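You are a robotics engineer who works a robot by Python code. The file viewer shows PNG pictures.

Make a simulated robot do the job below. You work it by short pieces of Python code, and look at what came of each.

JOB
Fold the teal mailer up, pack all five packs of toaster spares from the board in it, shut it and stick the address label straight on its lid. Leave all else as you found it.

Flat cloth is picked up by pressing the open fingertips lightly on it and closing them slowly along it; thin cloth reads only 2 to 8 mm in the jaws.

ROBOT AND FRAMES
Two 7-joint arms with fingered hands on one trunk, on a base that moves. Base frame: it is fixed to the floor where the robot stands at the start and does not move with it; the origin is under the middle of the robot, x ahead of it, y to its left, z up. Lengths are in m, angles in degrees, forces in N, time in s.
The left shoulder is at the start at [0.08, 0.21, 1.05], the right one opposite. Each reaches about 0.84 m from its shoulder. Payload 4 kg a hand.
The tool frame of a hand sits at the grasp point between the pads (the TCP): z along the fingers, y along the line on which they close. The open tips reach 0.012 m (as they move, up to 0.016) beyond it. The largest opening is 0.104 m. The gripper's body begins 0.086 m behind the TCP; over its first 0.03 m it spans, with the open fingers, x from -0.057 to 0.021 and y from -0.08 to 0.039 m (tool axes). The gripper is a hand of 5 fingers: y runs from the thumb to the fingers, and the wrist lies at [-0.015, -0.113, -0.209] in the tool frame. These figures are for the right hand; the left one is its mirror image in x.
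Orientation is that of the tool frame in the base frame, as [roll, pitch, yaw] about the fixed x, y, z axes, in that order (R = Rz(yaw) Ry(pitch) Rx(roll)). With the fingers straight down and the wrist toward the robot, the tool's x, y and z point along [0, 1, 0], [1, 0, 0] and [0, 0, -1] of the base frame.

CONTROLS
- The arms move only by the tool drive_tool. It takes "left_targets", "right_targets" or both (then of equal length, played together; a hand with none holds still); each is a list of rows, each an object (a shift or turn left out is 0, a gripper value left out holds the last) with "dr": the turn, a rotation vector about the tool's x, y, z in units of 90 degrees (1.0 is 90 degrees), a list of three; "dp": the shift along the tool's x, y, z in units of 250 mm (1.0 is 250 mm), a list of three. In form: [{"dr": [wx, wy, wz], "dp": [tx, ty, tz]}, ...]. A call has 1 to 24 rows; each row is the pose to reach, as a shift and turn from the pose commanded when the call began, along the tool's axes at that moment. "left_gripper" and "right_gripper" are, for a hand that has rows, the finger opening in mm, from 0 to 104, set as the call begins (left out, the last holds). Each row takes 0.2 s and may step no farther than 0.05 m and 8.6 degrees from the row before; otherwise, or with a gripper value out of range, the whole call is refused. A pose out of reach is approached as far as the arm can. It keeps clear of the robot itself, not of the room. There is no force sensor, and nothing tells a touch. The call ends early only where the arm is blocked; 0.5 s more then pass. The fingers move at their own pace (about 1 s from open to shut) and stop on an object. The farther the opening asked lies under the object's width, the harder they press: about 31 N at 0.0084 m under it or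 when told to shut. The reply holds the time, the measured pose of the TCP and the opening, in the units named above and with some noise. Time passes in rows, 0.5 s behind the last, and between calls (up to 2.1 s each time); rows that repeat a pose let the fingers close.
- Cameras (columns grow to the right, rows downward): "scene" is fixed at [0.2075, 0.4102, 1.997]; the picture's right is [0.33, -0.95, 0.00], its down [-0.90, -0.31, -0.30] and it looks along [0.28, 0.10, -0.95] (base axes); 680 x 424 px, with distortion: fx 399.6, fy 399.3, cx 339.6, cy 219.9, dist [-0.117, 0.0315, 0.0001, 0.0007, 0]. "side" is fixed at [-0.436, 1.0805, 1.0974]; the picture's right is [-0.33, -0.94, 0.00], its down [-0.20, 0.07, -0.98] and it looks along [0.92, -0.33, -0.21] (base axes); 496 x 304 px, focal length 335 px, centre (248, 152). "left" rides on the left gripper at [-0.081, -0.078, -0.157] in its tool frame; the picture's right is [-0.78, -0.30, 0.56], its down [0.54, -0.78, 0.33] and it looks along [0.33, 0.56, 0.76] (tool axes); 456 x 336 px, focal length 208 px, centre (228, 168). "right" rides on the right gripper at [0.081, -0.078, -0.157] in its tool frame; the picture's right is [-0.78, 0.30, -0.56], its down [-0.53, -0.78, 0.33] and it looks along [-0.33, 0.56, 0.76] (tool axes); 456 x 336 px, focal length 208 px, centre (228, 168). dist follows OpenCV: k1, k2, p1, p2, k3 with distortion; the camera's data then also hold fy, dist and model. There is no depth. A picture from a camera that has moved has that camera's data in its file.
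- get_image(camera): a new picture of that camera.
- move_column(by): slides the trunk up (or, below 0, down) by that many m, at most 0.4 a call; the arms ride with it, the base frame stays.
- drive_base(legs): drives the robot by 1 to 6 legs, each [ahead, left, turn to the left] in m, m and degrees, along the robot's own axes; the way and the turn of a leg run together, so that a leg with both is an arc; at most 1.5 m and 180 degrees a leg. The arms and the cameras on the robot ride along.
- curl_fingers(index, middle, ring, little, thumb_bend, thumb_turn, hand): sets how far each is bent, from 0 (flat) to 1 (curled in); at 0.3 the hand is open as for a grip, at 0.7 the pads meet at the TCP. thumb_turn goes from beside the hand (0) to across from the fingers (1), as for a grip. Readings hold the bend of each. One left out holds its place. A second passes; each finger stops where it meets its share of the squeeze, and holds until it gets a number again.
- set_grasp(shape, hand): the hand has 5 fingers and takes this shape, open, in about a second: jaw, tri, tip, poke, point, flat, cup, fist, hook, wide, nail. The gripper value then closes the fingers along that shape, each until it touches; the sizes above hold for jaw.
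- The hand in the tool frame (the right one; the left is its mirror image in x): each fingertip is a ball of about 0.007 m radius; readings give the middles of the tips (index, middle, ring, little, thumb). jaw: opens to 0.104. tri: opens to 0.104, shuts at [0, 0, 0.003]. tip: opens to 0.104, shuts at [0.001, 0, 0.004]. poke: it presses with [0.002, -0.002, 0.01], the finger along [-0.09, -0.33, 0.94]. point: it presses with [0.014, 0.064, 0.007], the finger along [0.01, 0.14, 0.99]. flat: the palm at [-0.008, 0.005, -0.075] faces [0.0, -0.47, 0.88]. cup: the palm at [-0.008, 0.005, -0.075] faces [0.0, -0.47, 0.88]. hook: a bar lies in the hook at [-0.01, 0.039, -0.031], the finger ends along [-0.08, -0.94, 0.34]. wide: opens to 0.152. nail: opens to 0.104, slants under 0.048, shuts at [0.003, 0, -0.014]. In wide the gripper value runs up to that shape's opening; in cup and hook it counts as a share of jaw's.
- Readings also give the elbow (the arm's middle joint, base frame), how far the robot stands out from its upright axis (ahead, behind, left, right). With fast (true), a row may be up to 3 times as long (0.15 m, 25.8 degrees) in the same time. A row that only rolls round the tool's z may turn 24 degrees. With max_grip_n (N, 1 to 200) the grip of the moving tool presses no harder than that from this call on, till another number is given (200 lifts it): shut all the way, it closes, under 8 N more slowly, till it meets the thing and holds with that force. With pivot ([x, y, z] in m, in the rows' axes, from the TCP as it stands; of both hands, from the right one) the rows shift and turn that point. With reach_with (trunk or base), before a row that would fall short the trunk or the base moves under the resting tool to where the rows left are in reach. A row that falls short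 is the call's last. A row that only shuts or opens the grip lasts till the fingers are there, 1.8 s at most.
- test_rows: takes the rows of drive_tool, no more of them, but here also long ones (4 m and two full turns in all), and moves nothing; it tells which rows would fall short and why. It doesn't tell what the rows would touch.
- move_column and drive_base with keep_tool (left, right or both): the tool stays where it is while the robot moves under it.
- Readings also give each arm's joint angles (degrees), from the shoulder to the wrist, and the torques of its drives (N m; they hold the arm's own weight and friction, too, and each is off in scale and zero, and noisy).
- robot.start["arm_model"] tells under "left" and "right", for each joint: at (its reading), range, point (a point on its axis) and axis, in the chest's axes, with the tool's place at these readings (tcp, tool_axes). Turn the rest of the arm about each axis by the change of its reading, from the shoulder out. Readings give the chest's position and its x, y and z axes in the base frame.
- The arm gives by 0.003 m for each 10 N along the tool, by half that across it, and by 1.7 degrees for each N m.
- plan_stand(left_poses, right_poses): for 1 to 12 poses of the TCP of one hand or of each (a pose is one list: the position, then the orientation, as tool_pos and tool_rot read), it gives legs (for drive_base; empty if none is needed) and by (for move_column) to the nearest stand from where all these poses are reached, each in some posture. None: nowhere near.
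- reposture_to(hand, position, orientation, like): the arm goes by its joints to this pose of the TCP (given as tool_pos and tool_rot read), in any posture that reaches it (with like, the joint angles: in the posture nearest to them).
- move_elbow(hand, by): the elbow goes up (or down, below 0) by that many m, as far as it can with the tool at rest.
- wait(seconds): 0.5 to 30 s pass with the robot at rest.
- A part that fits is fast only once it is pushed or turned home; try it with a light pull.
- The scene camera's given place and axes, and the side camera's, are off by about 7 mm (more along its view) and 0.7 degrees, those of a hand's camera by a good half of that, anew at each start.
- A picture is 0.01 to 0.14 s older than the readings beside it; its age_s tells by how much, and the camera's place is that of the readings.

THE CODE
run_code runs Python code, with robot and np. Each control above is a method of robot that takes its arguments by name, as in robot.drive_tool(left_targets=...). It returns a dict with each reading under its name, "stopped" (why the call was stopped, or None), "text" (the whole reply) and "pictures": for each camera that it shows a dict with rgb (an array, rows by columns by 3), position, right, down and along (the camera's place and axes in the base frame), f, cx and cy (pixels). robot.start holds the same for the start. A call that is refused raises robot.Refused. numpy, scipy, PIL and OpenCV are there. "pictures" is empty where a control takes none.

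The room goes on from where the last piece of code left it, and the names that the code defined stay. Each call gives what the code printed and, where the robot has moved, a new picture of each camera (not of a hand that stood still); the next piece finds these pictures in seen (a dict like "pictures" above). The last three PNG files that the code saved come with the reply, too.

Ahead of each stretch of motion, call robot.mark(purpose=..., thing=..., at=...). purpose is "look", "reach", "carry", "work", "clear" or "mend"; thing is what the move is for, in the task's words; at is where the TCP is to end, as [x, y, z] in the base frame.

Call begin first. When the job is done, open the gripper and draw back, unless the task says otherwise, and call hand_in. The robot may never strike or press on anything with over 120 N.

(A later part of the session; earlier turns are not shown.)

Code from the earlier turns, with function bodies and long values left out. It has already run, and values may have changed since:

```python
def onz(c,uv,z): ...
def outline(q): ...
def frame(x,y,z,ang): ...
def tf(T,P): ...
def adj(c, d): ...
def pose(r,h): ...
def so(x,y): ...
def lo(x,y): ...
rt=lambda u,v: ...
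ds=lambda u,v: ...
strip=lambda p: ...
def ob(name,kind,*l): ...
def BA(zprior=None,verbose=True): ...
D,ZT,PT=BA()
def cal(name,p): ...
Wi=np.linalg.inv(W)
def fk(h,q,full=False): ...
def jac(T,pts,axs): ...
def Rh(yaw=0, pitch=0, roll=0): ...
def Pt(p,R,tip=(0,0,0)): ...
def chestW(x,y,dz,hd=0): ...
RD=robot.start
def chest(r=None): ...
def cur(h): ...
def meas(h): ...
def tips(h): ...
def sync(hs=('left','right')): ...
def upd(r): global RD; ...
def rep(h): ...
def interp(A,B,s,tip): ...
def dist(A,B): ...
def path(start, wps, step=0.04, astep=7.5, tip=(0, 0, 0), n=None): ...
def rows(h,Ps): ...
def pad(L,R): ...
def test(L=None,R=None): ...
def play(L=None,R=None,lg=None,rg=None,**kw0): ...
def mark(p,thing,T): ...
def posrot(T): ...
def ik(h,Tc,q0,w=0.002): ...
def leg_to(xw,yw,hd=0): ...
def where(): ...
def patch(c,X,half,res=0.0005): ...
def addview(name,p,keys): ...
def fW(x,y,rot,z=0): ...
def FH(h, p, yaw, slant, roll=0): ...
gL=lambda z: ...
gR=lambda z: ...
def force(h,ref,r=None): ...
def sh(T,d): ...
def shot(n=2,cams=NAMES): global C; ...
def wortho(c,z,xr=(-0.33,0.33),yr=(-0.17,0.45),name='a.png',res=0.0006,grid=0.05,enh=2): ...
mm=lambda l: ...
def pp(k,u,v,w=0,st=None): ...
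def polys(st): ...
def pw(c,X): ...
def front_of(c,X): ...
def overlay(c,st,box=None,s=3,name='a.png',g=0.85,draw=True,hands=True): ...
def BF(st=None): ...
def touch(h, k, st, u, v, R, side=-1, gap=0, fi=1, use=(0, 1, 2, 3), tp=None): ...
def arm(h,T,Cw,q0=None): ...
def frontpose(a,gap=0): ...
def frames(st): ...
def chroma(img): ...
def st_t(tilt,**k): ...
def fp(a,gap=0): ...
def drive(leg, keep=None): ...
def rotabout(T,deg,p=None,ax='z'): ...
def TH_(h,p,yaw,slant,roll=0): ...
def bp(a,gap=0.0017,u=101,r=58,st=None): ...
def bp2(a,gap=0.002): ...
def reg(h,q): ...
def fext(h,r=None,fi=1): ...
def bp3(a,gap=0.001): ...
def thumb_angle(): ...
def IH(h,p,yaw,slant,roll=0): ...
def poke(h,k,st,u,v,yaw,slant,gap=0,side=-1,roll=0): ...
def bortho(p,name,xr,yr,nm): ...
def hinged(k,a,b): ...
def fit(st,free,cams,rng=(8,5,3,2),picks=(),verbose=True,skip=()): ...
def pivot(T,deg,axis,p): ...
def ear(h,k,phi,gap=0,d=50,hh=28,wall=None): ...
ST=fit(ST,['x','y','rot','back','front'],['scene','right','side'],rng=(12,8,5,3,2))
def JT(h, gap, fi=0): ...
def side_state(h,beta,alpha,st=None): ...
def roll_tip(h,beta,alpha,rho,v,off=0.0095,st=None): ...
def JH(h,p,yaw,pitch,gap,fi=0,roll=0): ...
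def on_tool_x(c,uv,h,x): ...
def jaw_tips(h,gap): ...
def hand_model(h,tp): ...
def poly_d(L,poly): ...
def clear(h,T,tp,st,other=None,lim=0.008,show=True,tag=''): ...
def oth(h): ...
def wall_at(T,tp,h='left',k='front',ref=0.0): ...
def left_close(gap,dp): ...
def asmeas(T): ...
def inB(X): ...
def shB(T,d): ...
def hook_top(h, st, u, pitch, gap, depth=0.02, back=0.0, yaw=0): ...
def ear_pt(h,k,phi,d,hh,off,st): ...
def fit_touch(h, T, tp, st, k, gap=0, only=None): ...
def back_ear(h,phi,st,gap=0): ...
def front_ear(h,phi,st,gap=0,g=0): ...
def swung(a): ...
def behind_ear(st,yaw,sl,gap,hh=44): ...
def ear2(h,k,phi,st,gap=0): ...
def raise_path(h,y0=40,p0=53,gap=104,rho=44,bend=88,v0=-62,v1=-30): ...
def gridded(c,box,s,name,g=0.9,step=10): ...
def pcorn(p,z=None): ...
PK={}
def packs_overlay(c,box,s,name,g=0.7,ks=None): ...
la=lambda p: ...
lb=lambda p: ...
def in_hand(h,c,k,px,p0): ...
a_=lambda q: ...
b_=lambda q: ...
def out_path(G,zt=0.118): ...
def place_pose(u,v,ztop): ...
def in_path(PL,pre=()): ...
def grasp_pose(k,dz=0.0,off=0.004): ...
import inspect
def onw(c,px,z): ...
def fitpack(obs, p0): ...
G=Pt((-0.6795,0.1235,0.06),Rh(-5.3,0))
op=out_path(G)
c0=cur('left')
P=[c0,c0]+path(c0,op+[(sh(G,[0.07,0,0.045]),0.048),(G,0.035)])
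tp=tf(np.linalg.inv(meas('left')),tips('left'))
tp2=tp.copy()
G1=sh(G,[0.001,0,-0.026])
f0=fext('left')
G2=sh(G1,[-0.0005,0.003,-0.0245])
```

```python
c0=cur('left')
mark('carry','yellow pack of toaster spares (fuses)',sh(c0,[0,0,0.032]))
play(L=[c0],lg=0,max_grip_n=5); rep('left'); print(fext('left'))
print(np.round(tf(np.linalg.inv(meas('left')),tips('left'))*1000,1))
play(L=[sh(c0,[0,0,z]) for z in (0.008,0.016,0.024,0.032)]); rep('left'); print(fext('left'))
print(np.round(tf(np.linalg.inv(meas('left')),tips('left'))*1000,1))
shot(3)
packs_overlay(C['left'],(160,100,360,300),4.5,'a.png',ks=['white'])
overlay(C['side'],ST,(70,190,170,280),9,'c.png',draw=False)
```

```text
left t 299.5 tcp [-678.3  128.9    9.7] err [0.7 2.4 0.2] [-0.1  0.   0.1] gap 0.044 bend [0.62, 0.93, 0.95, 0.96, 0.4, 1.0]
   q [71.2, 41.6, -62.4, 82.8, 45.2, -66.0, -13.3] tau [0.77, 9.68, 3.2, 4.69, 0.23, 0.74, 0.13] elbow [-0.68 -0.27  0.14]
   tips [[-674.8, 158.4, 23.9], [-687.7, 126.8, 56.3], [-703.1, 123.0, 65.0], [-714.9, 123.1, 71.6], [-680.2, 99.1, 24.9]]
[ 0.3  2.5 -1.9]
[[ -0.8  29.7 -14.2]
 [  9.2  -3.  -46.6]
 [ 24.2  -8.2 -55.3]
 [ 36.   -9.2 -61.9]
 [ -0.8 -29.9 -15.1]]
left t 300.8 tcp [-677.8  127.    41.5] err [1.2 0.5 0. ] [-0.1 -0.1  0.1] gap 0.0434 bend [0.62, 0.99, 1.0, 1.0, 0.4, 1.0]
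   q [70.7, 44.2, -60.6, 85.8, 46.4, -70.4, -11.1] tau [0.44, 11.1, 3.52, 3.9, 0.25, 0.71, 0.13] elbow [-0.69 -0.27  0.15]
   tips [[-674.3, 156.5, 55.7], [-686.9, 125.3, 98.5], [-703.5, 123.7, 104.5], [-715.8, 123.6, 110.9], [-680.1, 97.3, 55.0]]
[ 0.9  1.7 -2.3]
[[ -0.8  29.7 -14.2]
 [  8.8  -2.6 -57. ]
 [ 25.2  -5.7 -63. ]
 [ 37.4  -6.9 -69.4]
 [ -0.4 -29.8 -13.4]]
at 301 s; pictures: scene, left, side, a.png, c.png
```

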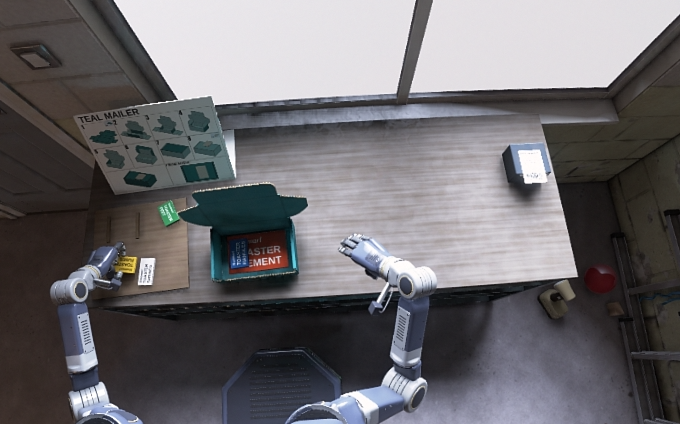

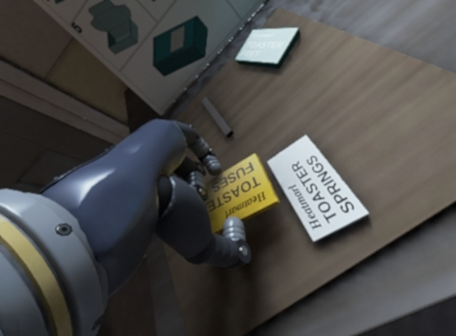

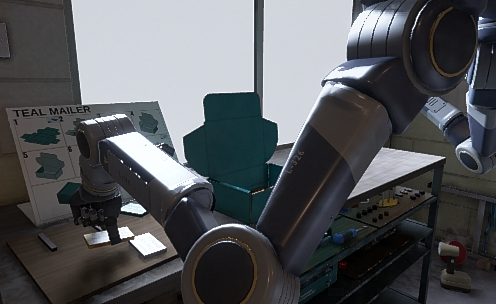

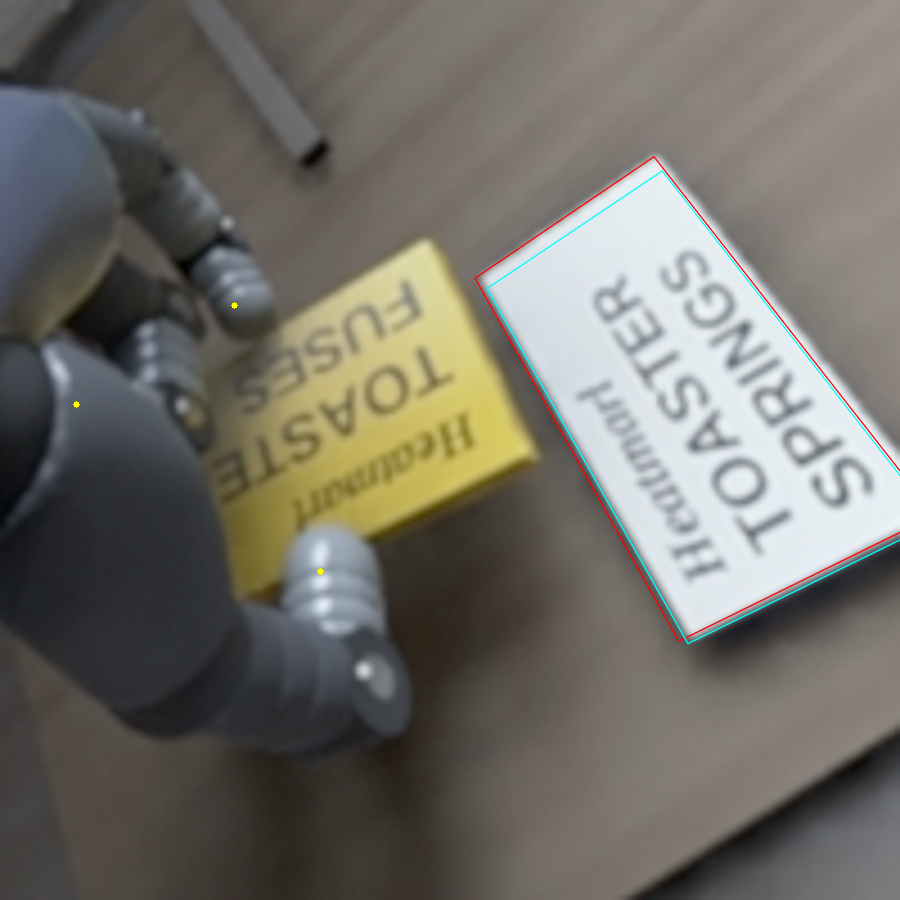

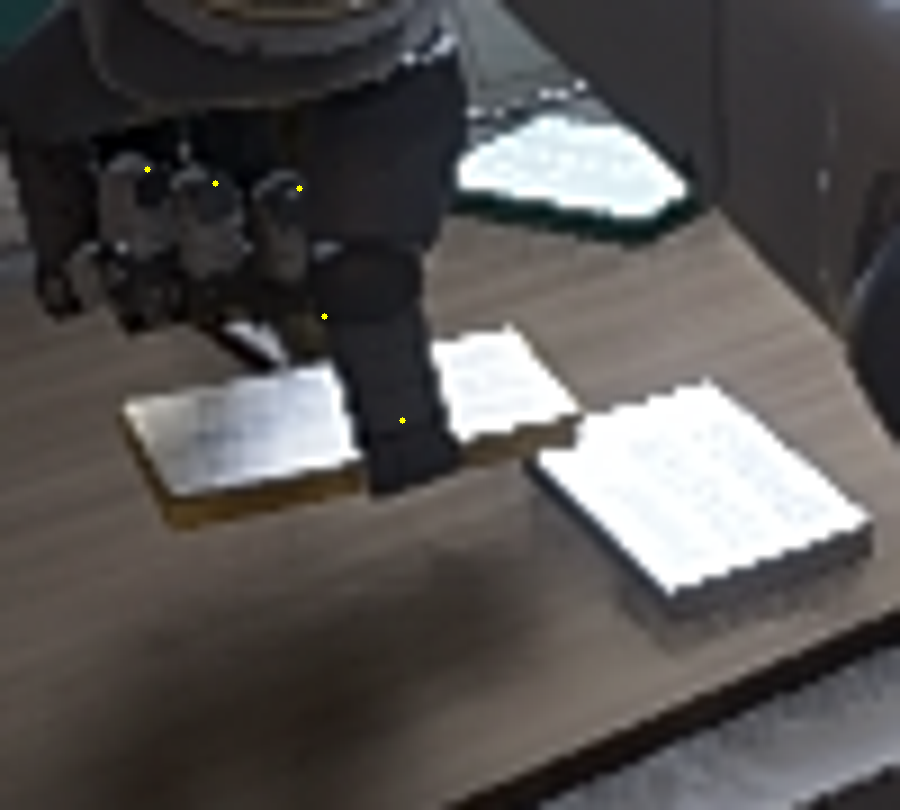

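```python
B=BF()
def nail_place(u,v,zs,dz=0.005):
    p=tf(BF(),[u/1000,v/1000,0])[0]; return Pt((p[0],p[1]-0.0017,zs+dz),Rh(ST['rot'],0))
PL=nail_place(42,0,0.012)
ip=in_path(PL,[(sh(cur('left'),[0.012,0,0.02]),0.02),(sh(cur('left'),[0.08,-0.005,0.058]),0.035)])
for t in ip:
    T=t[0] if isinstance(t,tuple) else t
    print(np.round(T[:3,3],4), t[1] if isinstance(t,tuple) else None)
P=path(cur('left'),ip)
tp=tf(np.linalg.inv(meas('left')),tips('left'))
for i,T in enumerate(P):
    clear('left',T,tp,ST,oth('left'),0.02,True,f'{i} {np.round(T[:3,3]*1000)}')
test(L=P)
```

```text
[-0.667   0.1265  0.0615] 0.02
[-0.599   0.1215  0.0995] 0.035
[-0.4393  0.118   0.122 ] 0.045
[-0.2269  0.1469  0.112 ] 0.04
[-0.2191  0.1497  0.062 ] 0.025
[-0.2191  0.1497  0.027 ] 0.018
[-0.2191  0.1497  0.017 ] 0.007
0 [-669.  127.   58.] 
1 [-642.  125.   75.] 
2 [-612.  122.   92.] 
3 [-575.  121.  103.] 
4 [-531.  120.  109.] 
5 [-487.  119.  115.] 
6 [-443.  118.  121.] 
7 [-403.  123.  120.] 
8 [-364.  128.  118.] 
9 [-325.  133.  117.] 
10 [-286.  139.  115.] 
11 [-247.  144.  113.] 
12 [-225.  148.  100.] 
13 [-221.  149.   76.] 
14 [-219.  150.   55.] lid:20(i1)
15 [-219.  150.   37.] front:20(t1) back:18(i1) lid:19(i1)
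16 [-219.  150.   24.] front:15(t1) back:17(i1)
17 [-219.  150.   17.] base:19(t3) front:14(t1) back:17(i1)
every row is in reach
left fingertips at the last pose, as now bent (base frame): [[0.432, 0.739, 0.79], [0.399, 0.733, 0.832], [0.389, 0.746, 0.839], [0.382, 0.756, 0.845], [0.379, 0.712, 0.79]]
at 301 s; pictures: scene, side
```

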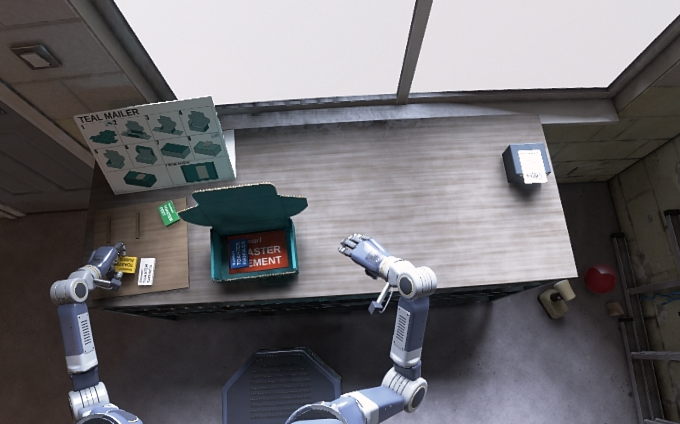

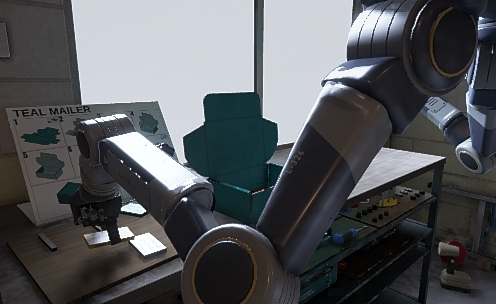

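```python
mark('carry','yellow pack of toaster spares (fuses)',PL)
play(L=P); rep('left'); print(fext('left'))
shot(2)
overlay(C['scene'],ST,(90,170,360,320),3,'a.png',draw=False)
overlay(C['left'],ST,None,2,'b.png',draw=False)
```

```text
left t 305.5 tcp [-220.3  150.8   16.8] err [-1.2  1.1 -0.2] [-0.1 -0.   0.1] gap 0.0434 bend [0.62, 1.0, 1.0, 1.0, 0.4, 1.0]
   q [-2.4, 52.1, -66.4, 71.8, 12.5, -81.5, 68.2] tau [0.65, 12.53, 2.99, 3.93, -0.76, 0.18, 0.13] elbow [-0.5  -0.09  0.18]
   tips [[-220.6, 179.8, 30.7], [-229.3, 148.4, 73.6], [-245.4, 144.7, 80.9], [-256.2, 142.7, 85.7], [-217.8, 121.1, 30.3]]
[ 1.3  0.9 -2.5]
at 306 s; pictures: scene, left, side, a.png, b.png
```

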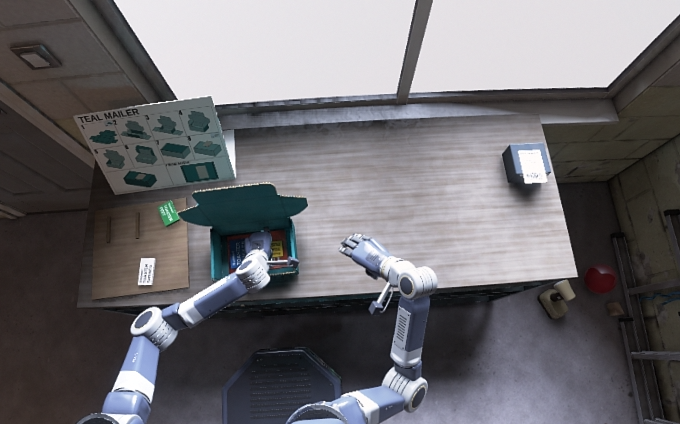

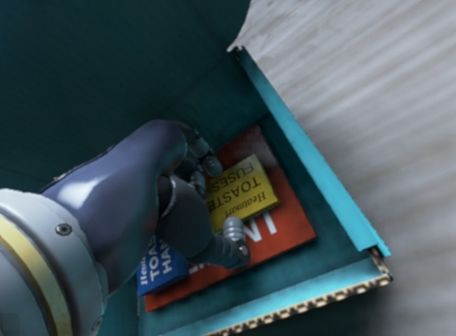

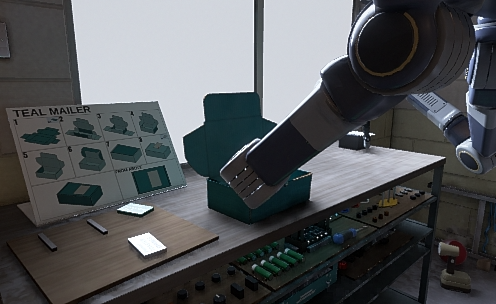

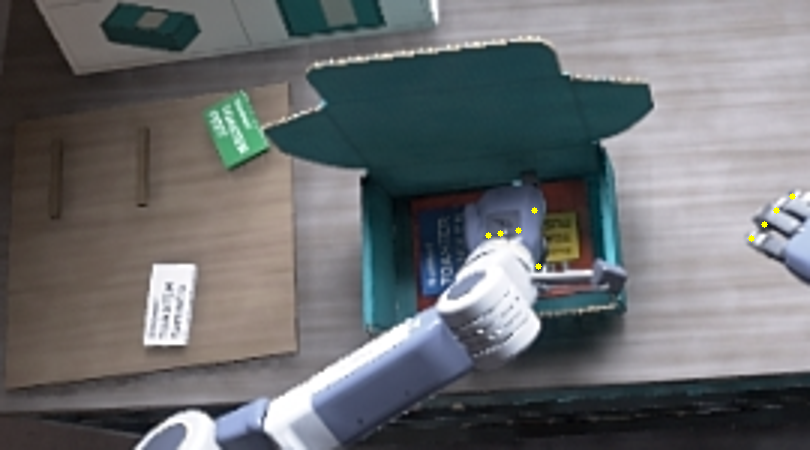

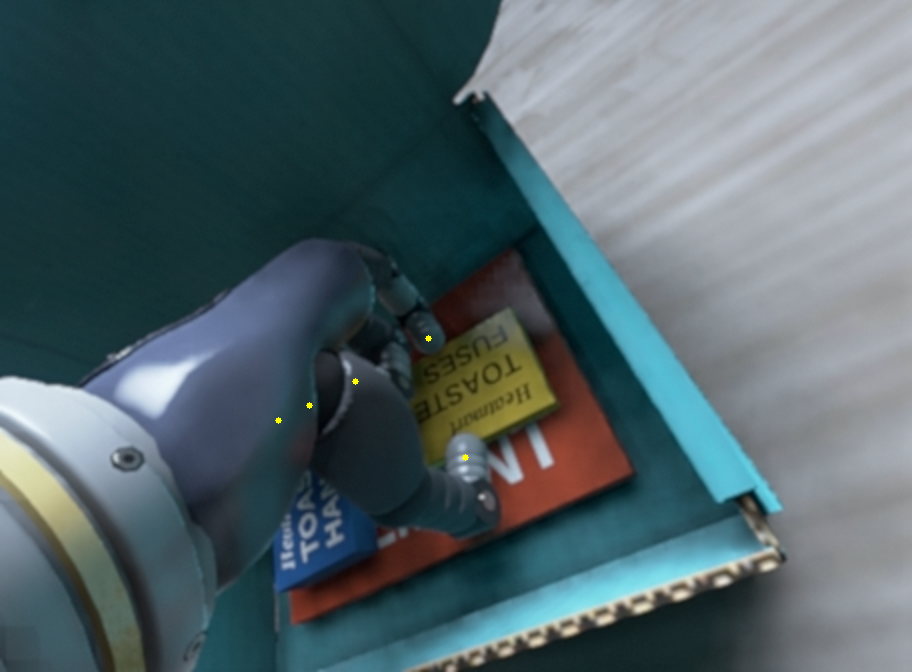

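```python
def nail_grasp(k,yaw,z=0.0095):
    p=PK[k]; return Pt((p[0]/1000,p[1]/1000,z),Rh(yaw,0))
q0=np.array(RD['left_joint angles'])
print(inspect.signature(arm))
for k,yaw in(('white',-93.6),('white',86.4),('green',-64.6),('green',115.4)):
    G=nail_grasp(k,yaw)
    print(k,yaw,arm('left',G,chestW(-0.279,-0.399,0.083,0.5),q0))
for yaw in(-86,-60,4):
    G=Pt(PL[:3,3],Rh(yaw)); print('place',yaw,arm('left',G,chestW(-0.279,-0.399,0.083,0.5),q0))
print([j['range'] for j in robot.start['arm_model']['left']['joints']] if 'joints' in robot.start['arm_model']['left'] else robot.start['arm_model']['left'])
```

```text
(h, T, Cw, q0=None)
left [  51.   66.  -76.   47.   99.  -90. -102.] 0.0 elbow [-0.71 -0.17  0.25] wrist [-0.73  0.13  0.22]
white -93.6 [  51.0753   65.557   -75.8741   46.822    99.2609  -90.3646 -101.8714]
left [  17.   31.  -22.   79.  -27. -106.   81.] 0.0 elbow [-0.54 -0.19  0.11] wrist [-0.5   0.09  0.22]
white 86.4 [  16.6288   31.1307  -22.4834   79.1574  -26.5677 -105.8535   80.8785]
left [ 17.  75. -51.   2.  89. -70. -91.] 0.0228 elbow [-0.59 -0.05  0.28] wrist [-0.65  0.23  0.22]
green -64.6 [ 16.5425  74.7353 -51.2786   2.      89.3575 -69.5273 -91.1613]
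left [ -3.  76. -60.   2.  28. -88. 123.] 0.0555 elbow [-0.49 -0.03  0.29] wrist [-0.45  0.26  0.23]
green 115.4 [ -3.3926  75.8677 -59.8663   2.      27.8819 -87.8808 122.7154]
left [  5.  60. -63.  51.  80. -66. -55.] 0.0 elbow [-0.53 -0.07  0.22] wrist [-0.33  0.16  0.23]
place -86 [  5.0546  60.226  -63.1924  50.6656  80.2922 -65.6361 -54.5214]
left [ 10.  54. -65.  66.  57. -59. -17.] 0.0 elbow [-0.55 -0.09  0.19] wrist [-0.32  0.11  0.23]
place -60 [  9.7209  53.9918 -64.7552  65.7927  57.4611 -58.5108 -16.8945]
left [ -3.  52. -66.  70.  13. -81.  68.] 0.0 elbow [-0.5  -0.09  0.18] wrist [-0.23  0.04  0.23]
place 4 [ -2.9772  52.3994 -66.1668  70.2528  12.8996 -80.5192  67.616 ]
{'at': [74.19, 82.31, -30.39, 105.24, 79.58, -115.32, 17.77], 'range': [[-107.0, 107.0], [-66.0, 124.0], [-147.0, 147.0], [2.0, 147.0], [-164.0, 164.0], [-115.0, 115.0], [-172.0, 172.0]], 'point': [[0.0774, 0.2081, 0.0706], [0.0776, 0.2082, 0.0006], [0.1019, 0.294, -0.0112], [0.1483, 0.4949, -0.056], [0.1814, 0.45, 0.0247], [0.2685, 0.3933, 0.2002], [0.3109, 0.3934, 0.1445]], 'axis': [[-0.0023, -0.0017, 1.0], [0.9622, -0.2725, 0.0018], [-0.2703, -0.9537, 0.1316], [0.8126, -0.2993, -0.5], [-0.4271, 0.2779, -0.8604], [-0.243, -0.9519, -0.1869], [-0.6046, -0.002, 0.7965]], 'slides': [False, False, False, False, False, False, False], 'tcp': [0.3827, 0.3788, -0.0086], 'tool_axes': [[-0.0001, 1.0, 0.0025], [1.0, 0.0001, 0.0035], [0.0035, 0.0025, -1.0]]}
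at 306 s; pictures: none, as the robot has not moved
```

```python
c0=cur('left')
GW=sh(nail_grasp('white',-93.6),[0.0015,-0.0005,0])
G1=sh(GW,[0,0,0.0245])
wps=[(sh(c0,[0,0,0.025]),0.015),(Pt((-0.222,0.143,0.105),Rh(-2)),0.035),(Pt((-0.33,0.120,0.122),Rh(-28)),0.045),(Pt((-0.46,0.112,0.118),Rh(-58)),0.045),(Pt((-0.58,0.108,0.085),Rh(-85)),0.04),(sh(GW,[0,0,0.04]),0.025),(G1,0.012)]
P=[c0,c0]+path(c0,wps)
tp2=np.array([[0.1,36.6,-4.9],[9.2,-3,-50],[24.2,-8.2,-57],[36,-9.2,-63],[-0.2,-38.4,-5.7]])/1000
for i,T in enumerate(P):
    clear('left',T,tp2,ST,oth('left'),0.015,True,f'{i} {np.round(T[:3,3]*1000)}')
test(L=P)
```

```text
0 [-219.  150.   17.] base:11(t3) front:15(t1) table:13(t3)
1 [-219.  150.   17.] base:11(t3) front:15(t1) table:13(t3)
2 [-219.  150.   32.] 
3 [-220.  149.   53.] 
4 [-221.  145.   87.] 
5 [-237.  140.  107.] 
6 [-268.  133.  112.] 
7 [-298.  127.  117.] 
8 [-329.  120.  122.] 
9 [-361.  118.  121.] 
10 [-393.  116.  120.] 
11 [-425.  114.  119.] 
12 [-457.  112.  118.] 
13 [-490.  111.  110.] 
14 [-523.  110.  101.] 
15 [-556.  109.   92.] 
16 [-585.  108.   80.] 
17 [-602.  107.   62.] 
18 [-613.  107.   46.] 
19 [-613.  107.   34.] 
every row is in reach
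left fingertips at the last pose, as now bent (base frame): [[0.219, 1.044, 0.806], [0.219, 1.077, 0.849], [0.233, 1.085, 0.856], [0.244, 1.09, 0.861], [0.2, 1.1, 0.806]]
at 306 s; pictures: scene, side
```

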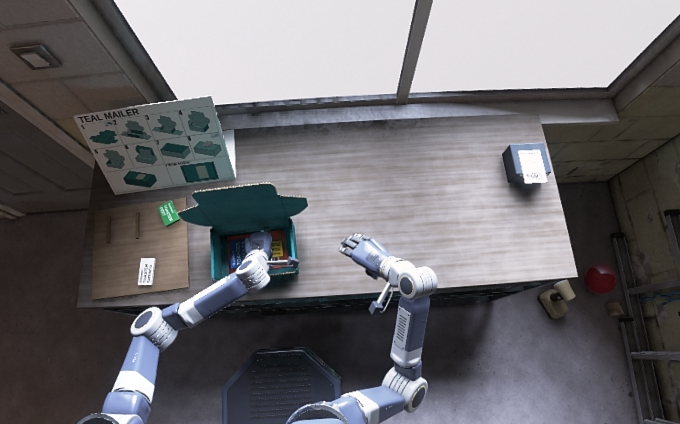

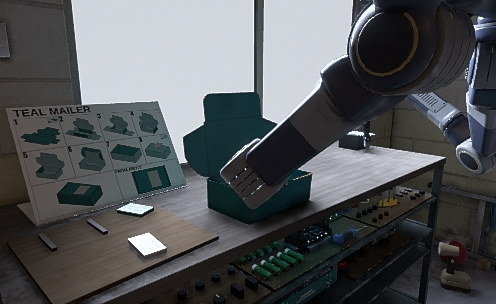

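```python
mark('reach','white pack of toaster spares (springs)',G1)
play(L=P,lg=60); rep('left'); print(fext('left'))
print(np.round(tf(np.linalg.inv(meas('left')),tips('left'))*1000,1))
shot(3)
packs_overlay(C['left'],(140,80,360,300),4,'a.png',ks=['white'])
overlay(C['scene'],ST,(90,170,360,320),3,'b.png',draw=False)
overlay(C['side'],ST,(90,190,190,280),9,'c.png',draw=False)
```

```text
left t 310.8 tcp [-613.9  108.6   34.3] err [-0.7  1.6  0.3] [-0.  -0.3 -0.1] gap 0.0599 bend [0.5, 0.93, 0.95, 0.96, 0.38, 1.0]
   q [50.6, 60.9, -59.8, 52.0, 86.0, -99.0, -97.7] tau [0.26, 13.83, 3.0, 3.17, 0.77, -0.15, 0.2] elbow [-0.7  -0.17  0.21]
   tips [[-576.5, 107.2, 39.0], [-616.6, 117.9, 81.4], [-619.3, 133.4, 89.0], [-619.9, 145.0, 96.9], [-652.2, 111.0, 39.8]]
[ 1.7 -0.2 -2.6]
[[  1.   37.4  -4.5]
 [  9.1  -3.1 -47.1]
 [ 24.4  -6.7 -54.7]
 [ 36.   -8.  -62.6]
 [  0.  -38.4  -5.7]]
at 311 s; pictures: scene, left, side, a.png, b.png, c.png
```

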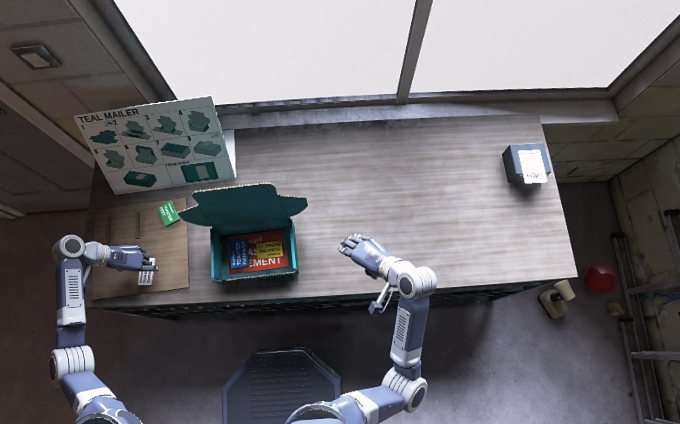

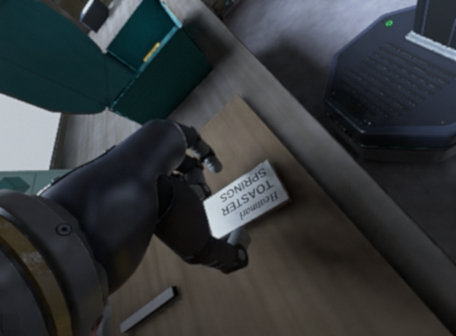

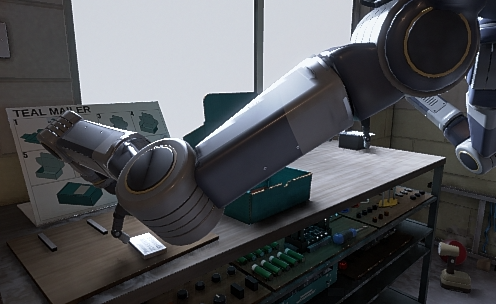

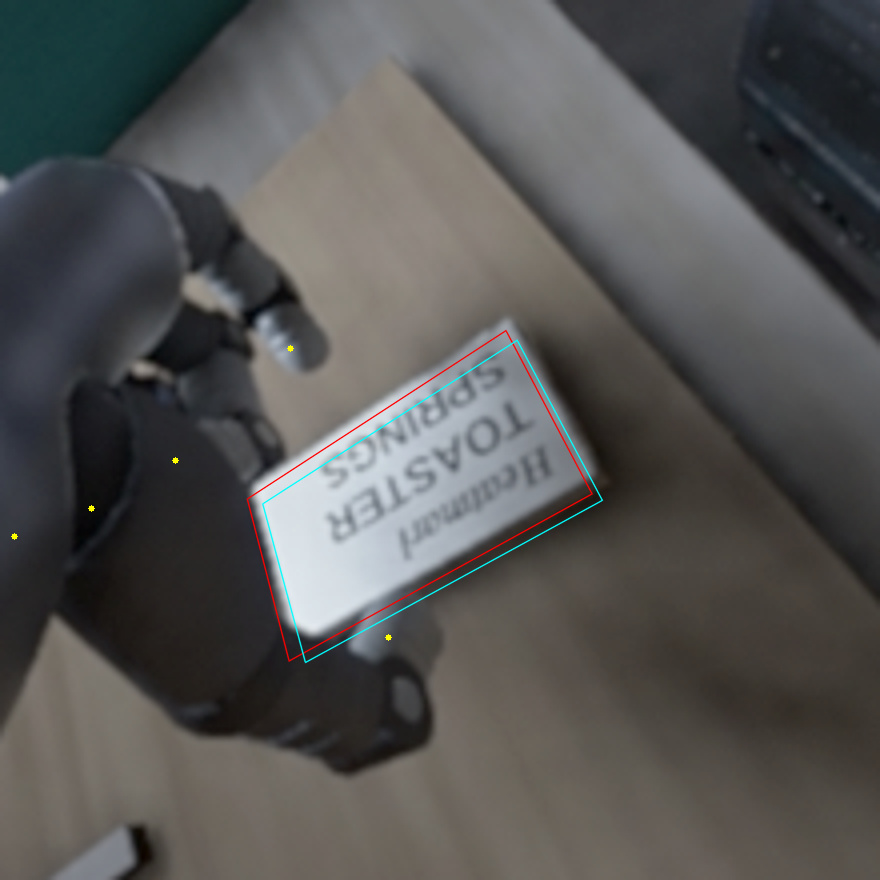

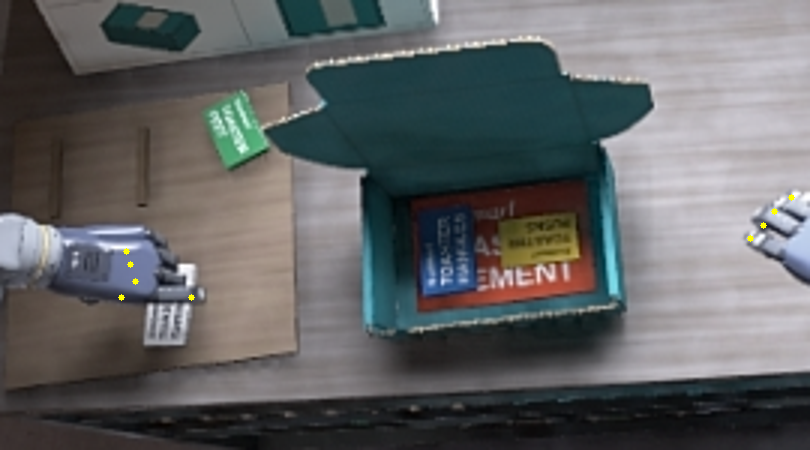

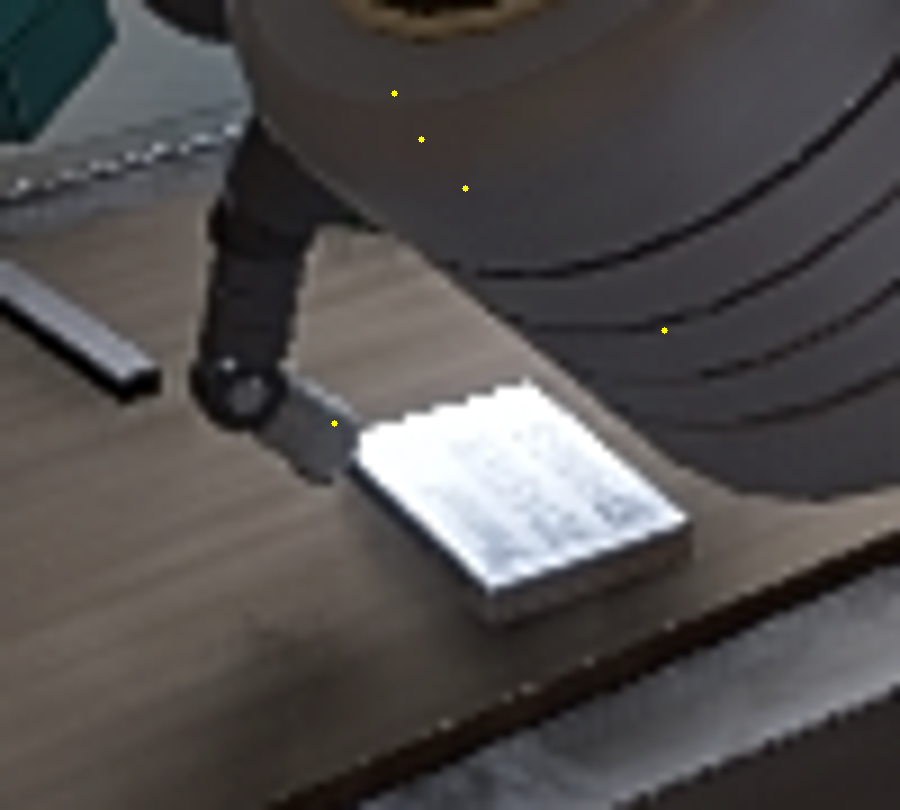

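```python
G2=sh(G1,[0.0023,-0.001,-0.0275])
mark('reach','white pack of toaster spares (springs)',G2)
play(L=path(cur('left'),[(sh(G2,[0,0,0.009]),0.0095),(G2,0.0045)]),lg=56); rep('left'); print(fext('left'))
print(np.round(tf(np.linalg.inv(meas('left')),tips('left'))*1000,1))
shot(2)
packs_overlay(C['left'],(140,80,360,300),4,'a.png',ks=['white'])
overlay(C['side'],ST,(90,200,190,280),9,'c.png',draw=False)
```

```text
left t 312.1 tcp [-611.4  107.    11.1] err [-0.5  1.   4.6] [ 0.2 -0.1 -0.1] gap 0.0572 bend [0.57, 0.98, 1.0, 1.0, 0.37, 1.0]
   q [50.2, 58.8, -60.2, 50.7, 84.5, -97.0, -99.7] tau [-0.33, 10.16, 1.27, 1.49, 0.09, 0.0, 0.04] elbow [-0.7  -0.18  0.2 ]
   tips [[-580.2, 105.1, 17.5], [-613.5, 116.4, 65.9], [-616.5, 132.4, 74.2], [-615.6, 143.7, 79.7], [-644.0, 109.5, 19.4]]
[ 0.6 -0.4  6.2]
[[  0.2  31.3  -6.3]
 [  9.5  -2.6 -54.8]
 [ 25.3  -6.6 -63. ]
 [ 36.6  -6.4 -68.5]
 [  0.5 -32.7  -8.3]]
at 312 s; pictures: scene, left, side, a.png, c.png
```

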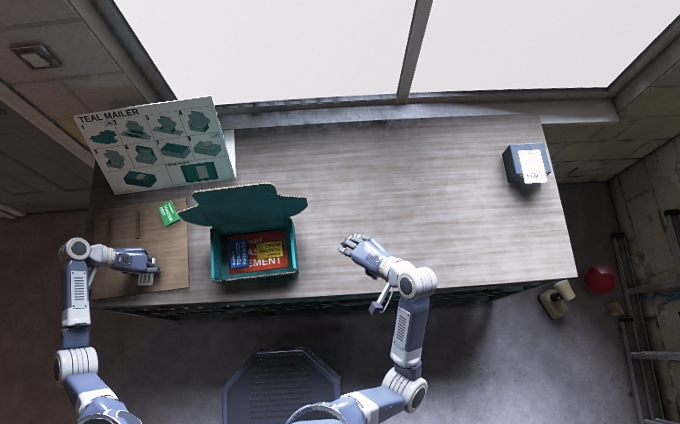

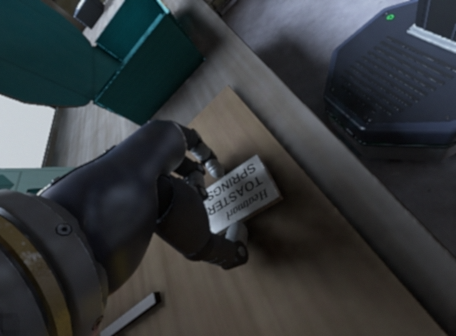

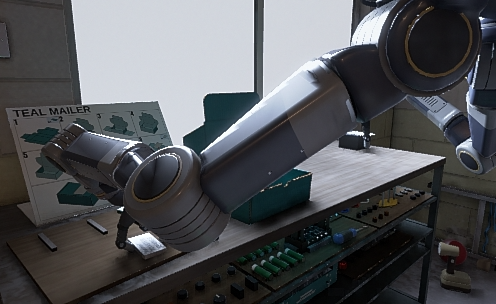

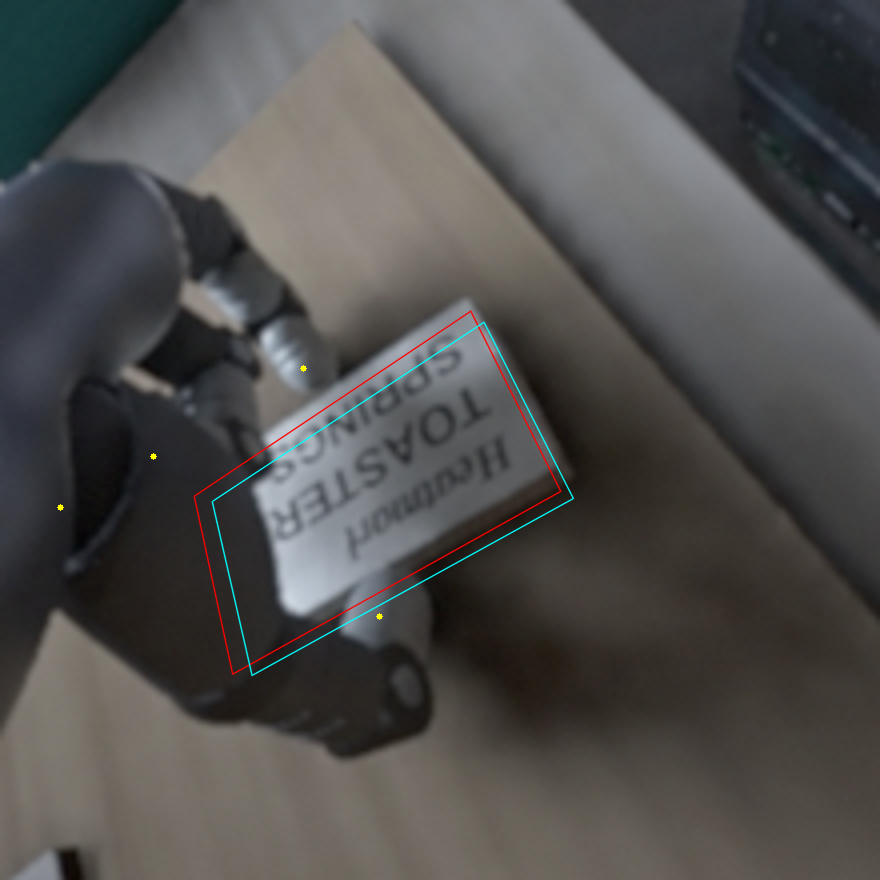

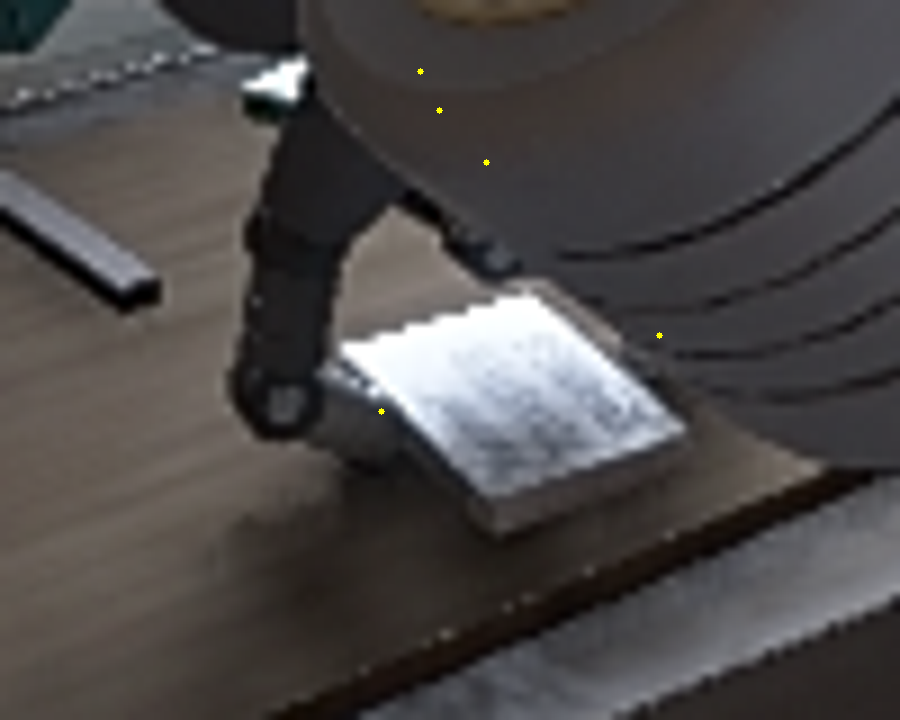

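```python
c0=cur('left')
mark('carry','white pack of toaster spares (springs)',sh(c0,[0,0,0.034]))
play(L=[c0],lg=0,max_grip_n=5); rep('left'); print(fext('left'))
play(L=[sh(c0,[0,0,z]) for z in (0.008,0.016,0.025,0.034)]); rep('left'); print(fext('left'))
print(np.round(tf(np.linalg.inv(meas('left')),tips('left'))*1000,1))
shot(2)
overlay(C['left'],ST,(140,80,360,300),4,'a.png',draw=False)
overlay(C['side'],ST,(90,190,190,280),9,'c.png',draw=False)
```

```text
left t 312.7 tcp [-611.7  107.4   10.2] err [-0.7  1.4  3.7] [ 0.1 -0.2 -0.1] gap 0.0547 bend [0.58, 1.0, 1.0, 1.0, 0.37, 1.0]
   q [50.2, 58.7, -60.2, 50.5, 84.5, -96.9, -99.8] tau [0.49, 11.52, 1.81, 2.21, 0.29, -0.12, 0.07] elbow [-0.7  -0.18  0.2 ]
   tips [[-580.9, 104.5, 19.8], [-613.8, 116.6, 66.6], [-615.2, 132.7, 74.6], [-615.8, 143.9, 78.4], [-642.6, 109.8, 19.7]]
[1.8 0.2 2.7]
left t 314.6 tcp [-611.9  107.4   39. ] err [-1.   1.4 -1.5] [-0.  -0.2  0. ] gap 0.0172 bend [0.74, 0.93, 0.95, 0.96, 0.5, 1.0]
   q [51.1, 60.9, -60.1, 53.8, 86.4, -99.1, -96.2] tau [0.23, 13.64, 3.0, 3.16, 0.81, -0.17, 0.16] elbow [-0.7  -0.17  0.22]
   tips [[-599.0, 103.3, 52.4], [-615.0, 116.5, 85.7], [-617.3, 132.4, 94.6], [-617.1, 143.1, 101.0], [-629.8, 104.9, 54.3]]
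[ 1.5  0.1 -2.6]
[[ -3.3  13.2 -13.3]
 [  8.9  -3.5 -46.7]
 [ 24.6  -6.8 -55.6]
 [ 35.3  -7.2 -62. ]
 [ -3.6 -17.7 -15.4]]
at 315 s; pictures: scene, left, side, a.png, c.png
```

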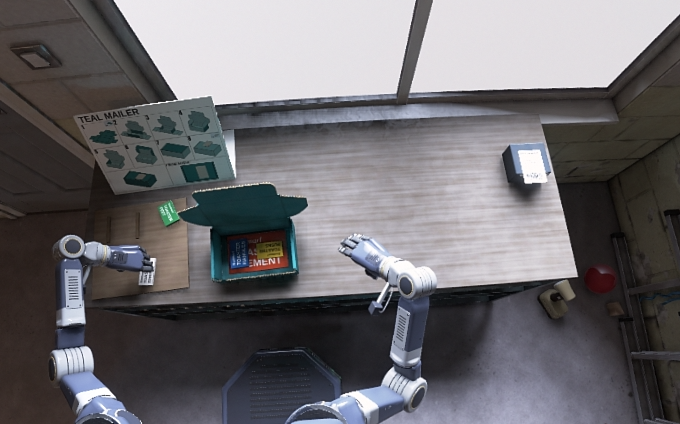

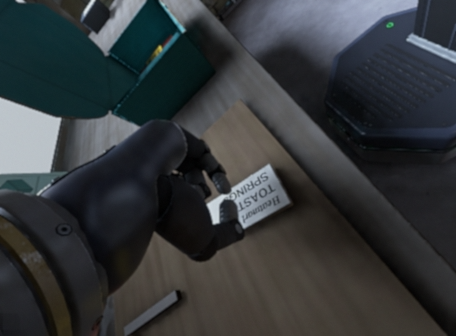

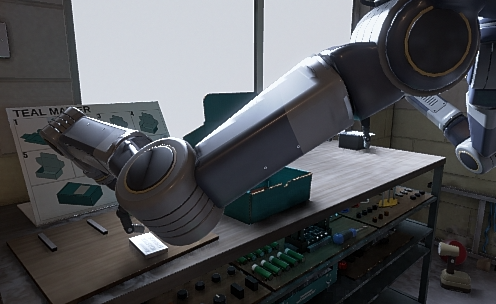

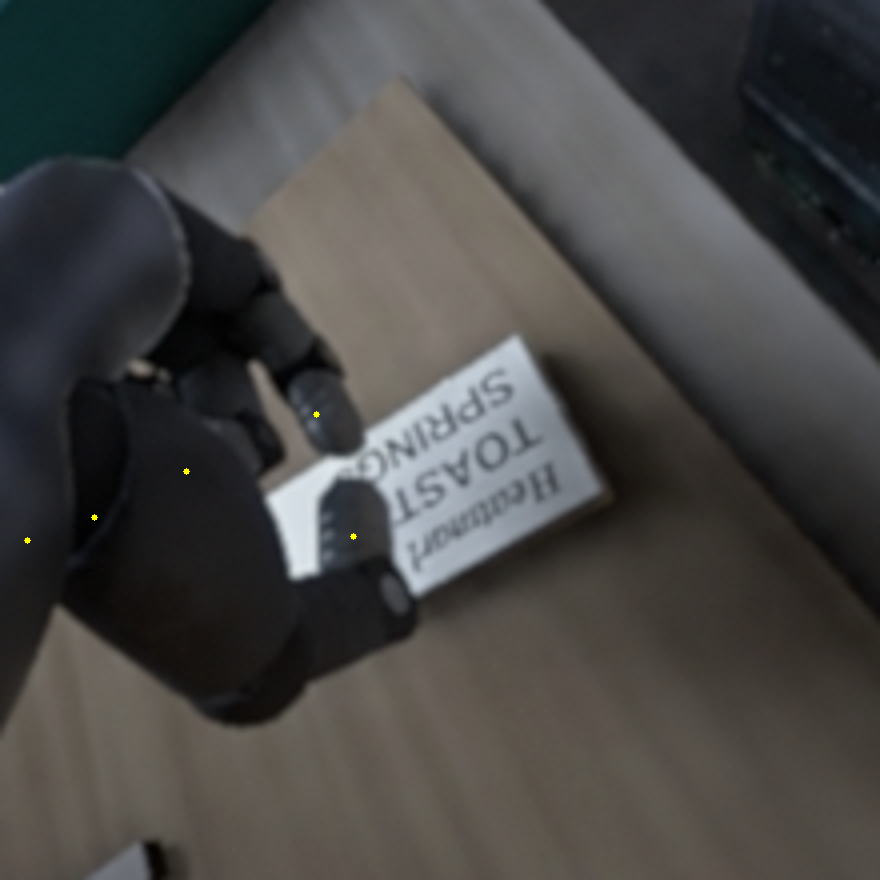

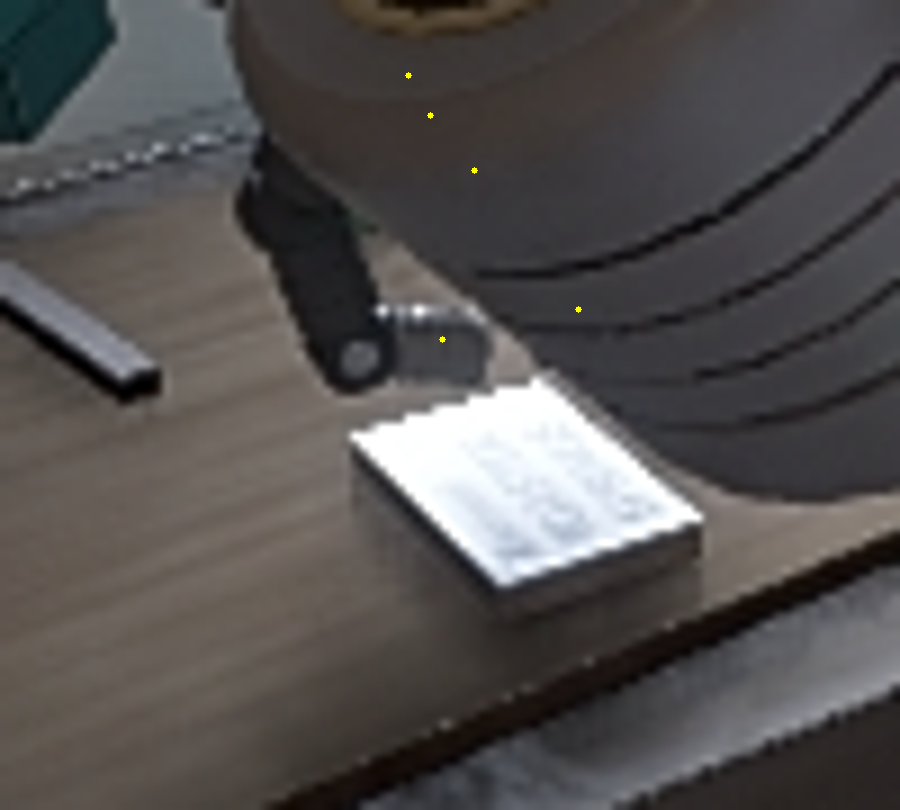

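```python
c=C['left']; M=meas('left'); Mi=np.linalg.inv(M)
def tool_on(px,zt):
    o=tf(Mi@Wi,c['position'])[0]; q=tf(Mi@Wi,onz(c,px,ZT))[0]; d=q-o; return (o+d*(zt-o[2])/d[2])*1000
pa=(160+430/4.5,100+240/4.5); pb=(160+533/4.5,100+452/4.5)
for z in(0.005,0,-0.005,-0.010,-0.015):
    a,b=tool_on(pa,z),tool_on(pb,z); print(z,np.round(a,1),np.round(b,1),round(np.linalg.norm(a-b),1))
# same edge while lying on the board (TCP z 13, top at 13.5)
pa=(160+440/4.5,100+253/4.5); pb=(160+547/4.5,100+470/4.5)
for z in(0.002,-0.0005,-0.003):
    a,b=tool_on(pa,z),tool_on(pb,z); print('lying',z,np.round(a,1),np.round(b,1),round(np.linalg.norm(a-b),1))
print(RD['left_finger_gap']); shot(3); rep('left')
gridded(C['left'],(190,140,310,260),8,'a.png',g=0.7,step=5)
gridded(C['side'],(115,210,175,265),14,'b.png',g=0.6,step=5)
```

```text
0.005 [-41.3  31.1   5. ] [-40.6 -20.6   5. ] 51.7
0 [-42.4  27.6   0. ] [-41.8 -22.5   0. ] 50.1
-0.005 [-43.6  24.1  -5. ] [-43.  -24.5  -5. ] 48.5
-0.01 [-44.8  20.5 -10. ] [-44.2 -26.4 -10. ] 46.9
-0.015 [-45.9  17.  -15. ] [-45.4 -28.3 -15. ] 45.3
lying 0.002 [-42.6  24.9   2. ] [-42.1 -25.9   2. ] 50.8
lying -0.0005 [-43.2  23.2  -0.5] [-42.7 -26.8  -0.5] 50.0
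lying -0.003 [-43.8  21.5  -3. ] [-43.3 -27.7  -3. ] 49.2
0.0172
left t 314.6 tcp [-611.9  107.4   39. ] err [-1.   1.4 -1.5] [-0.  -0.2  0. ] gap 0.0172 bend [0.74, 0.93, 0.95, 0.96, 0.5, 1.0]
   q [51.1, 60.9, -60.1, 53.8, 86.4, -99.1, -96.2] tau [0.23, 13.64, 3.0, 3.16, 0.81, -0.17, 0.16] elbow [-0.7  -0.17  0.22]
   tips [[-599.0, 103.3, 52.4], [-615.0, 116.5, 85.7], [-617.3, 132.4, 94.6], [-617.1, 143.1, 101.0], [-629.8, 104.9, 54.3]]
at 315 s; pictures: a.png, b.png
```

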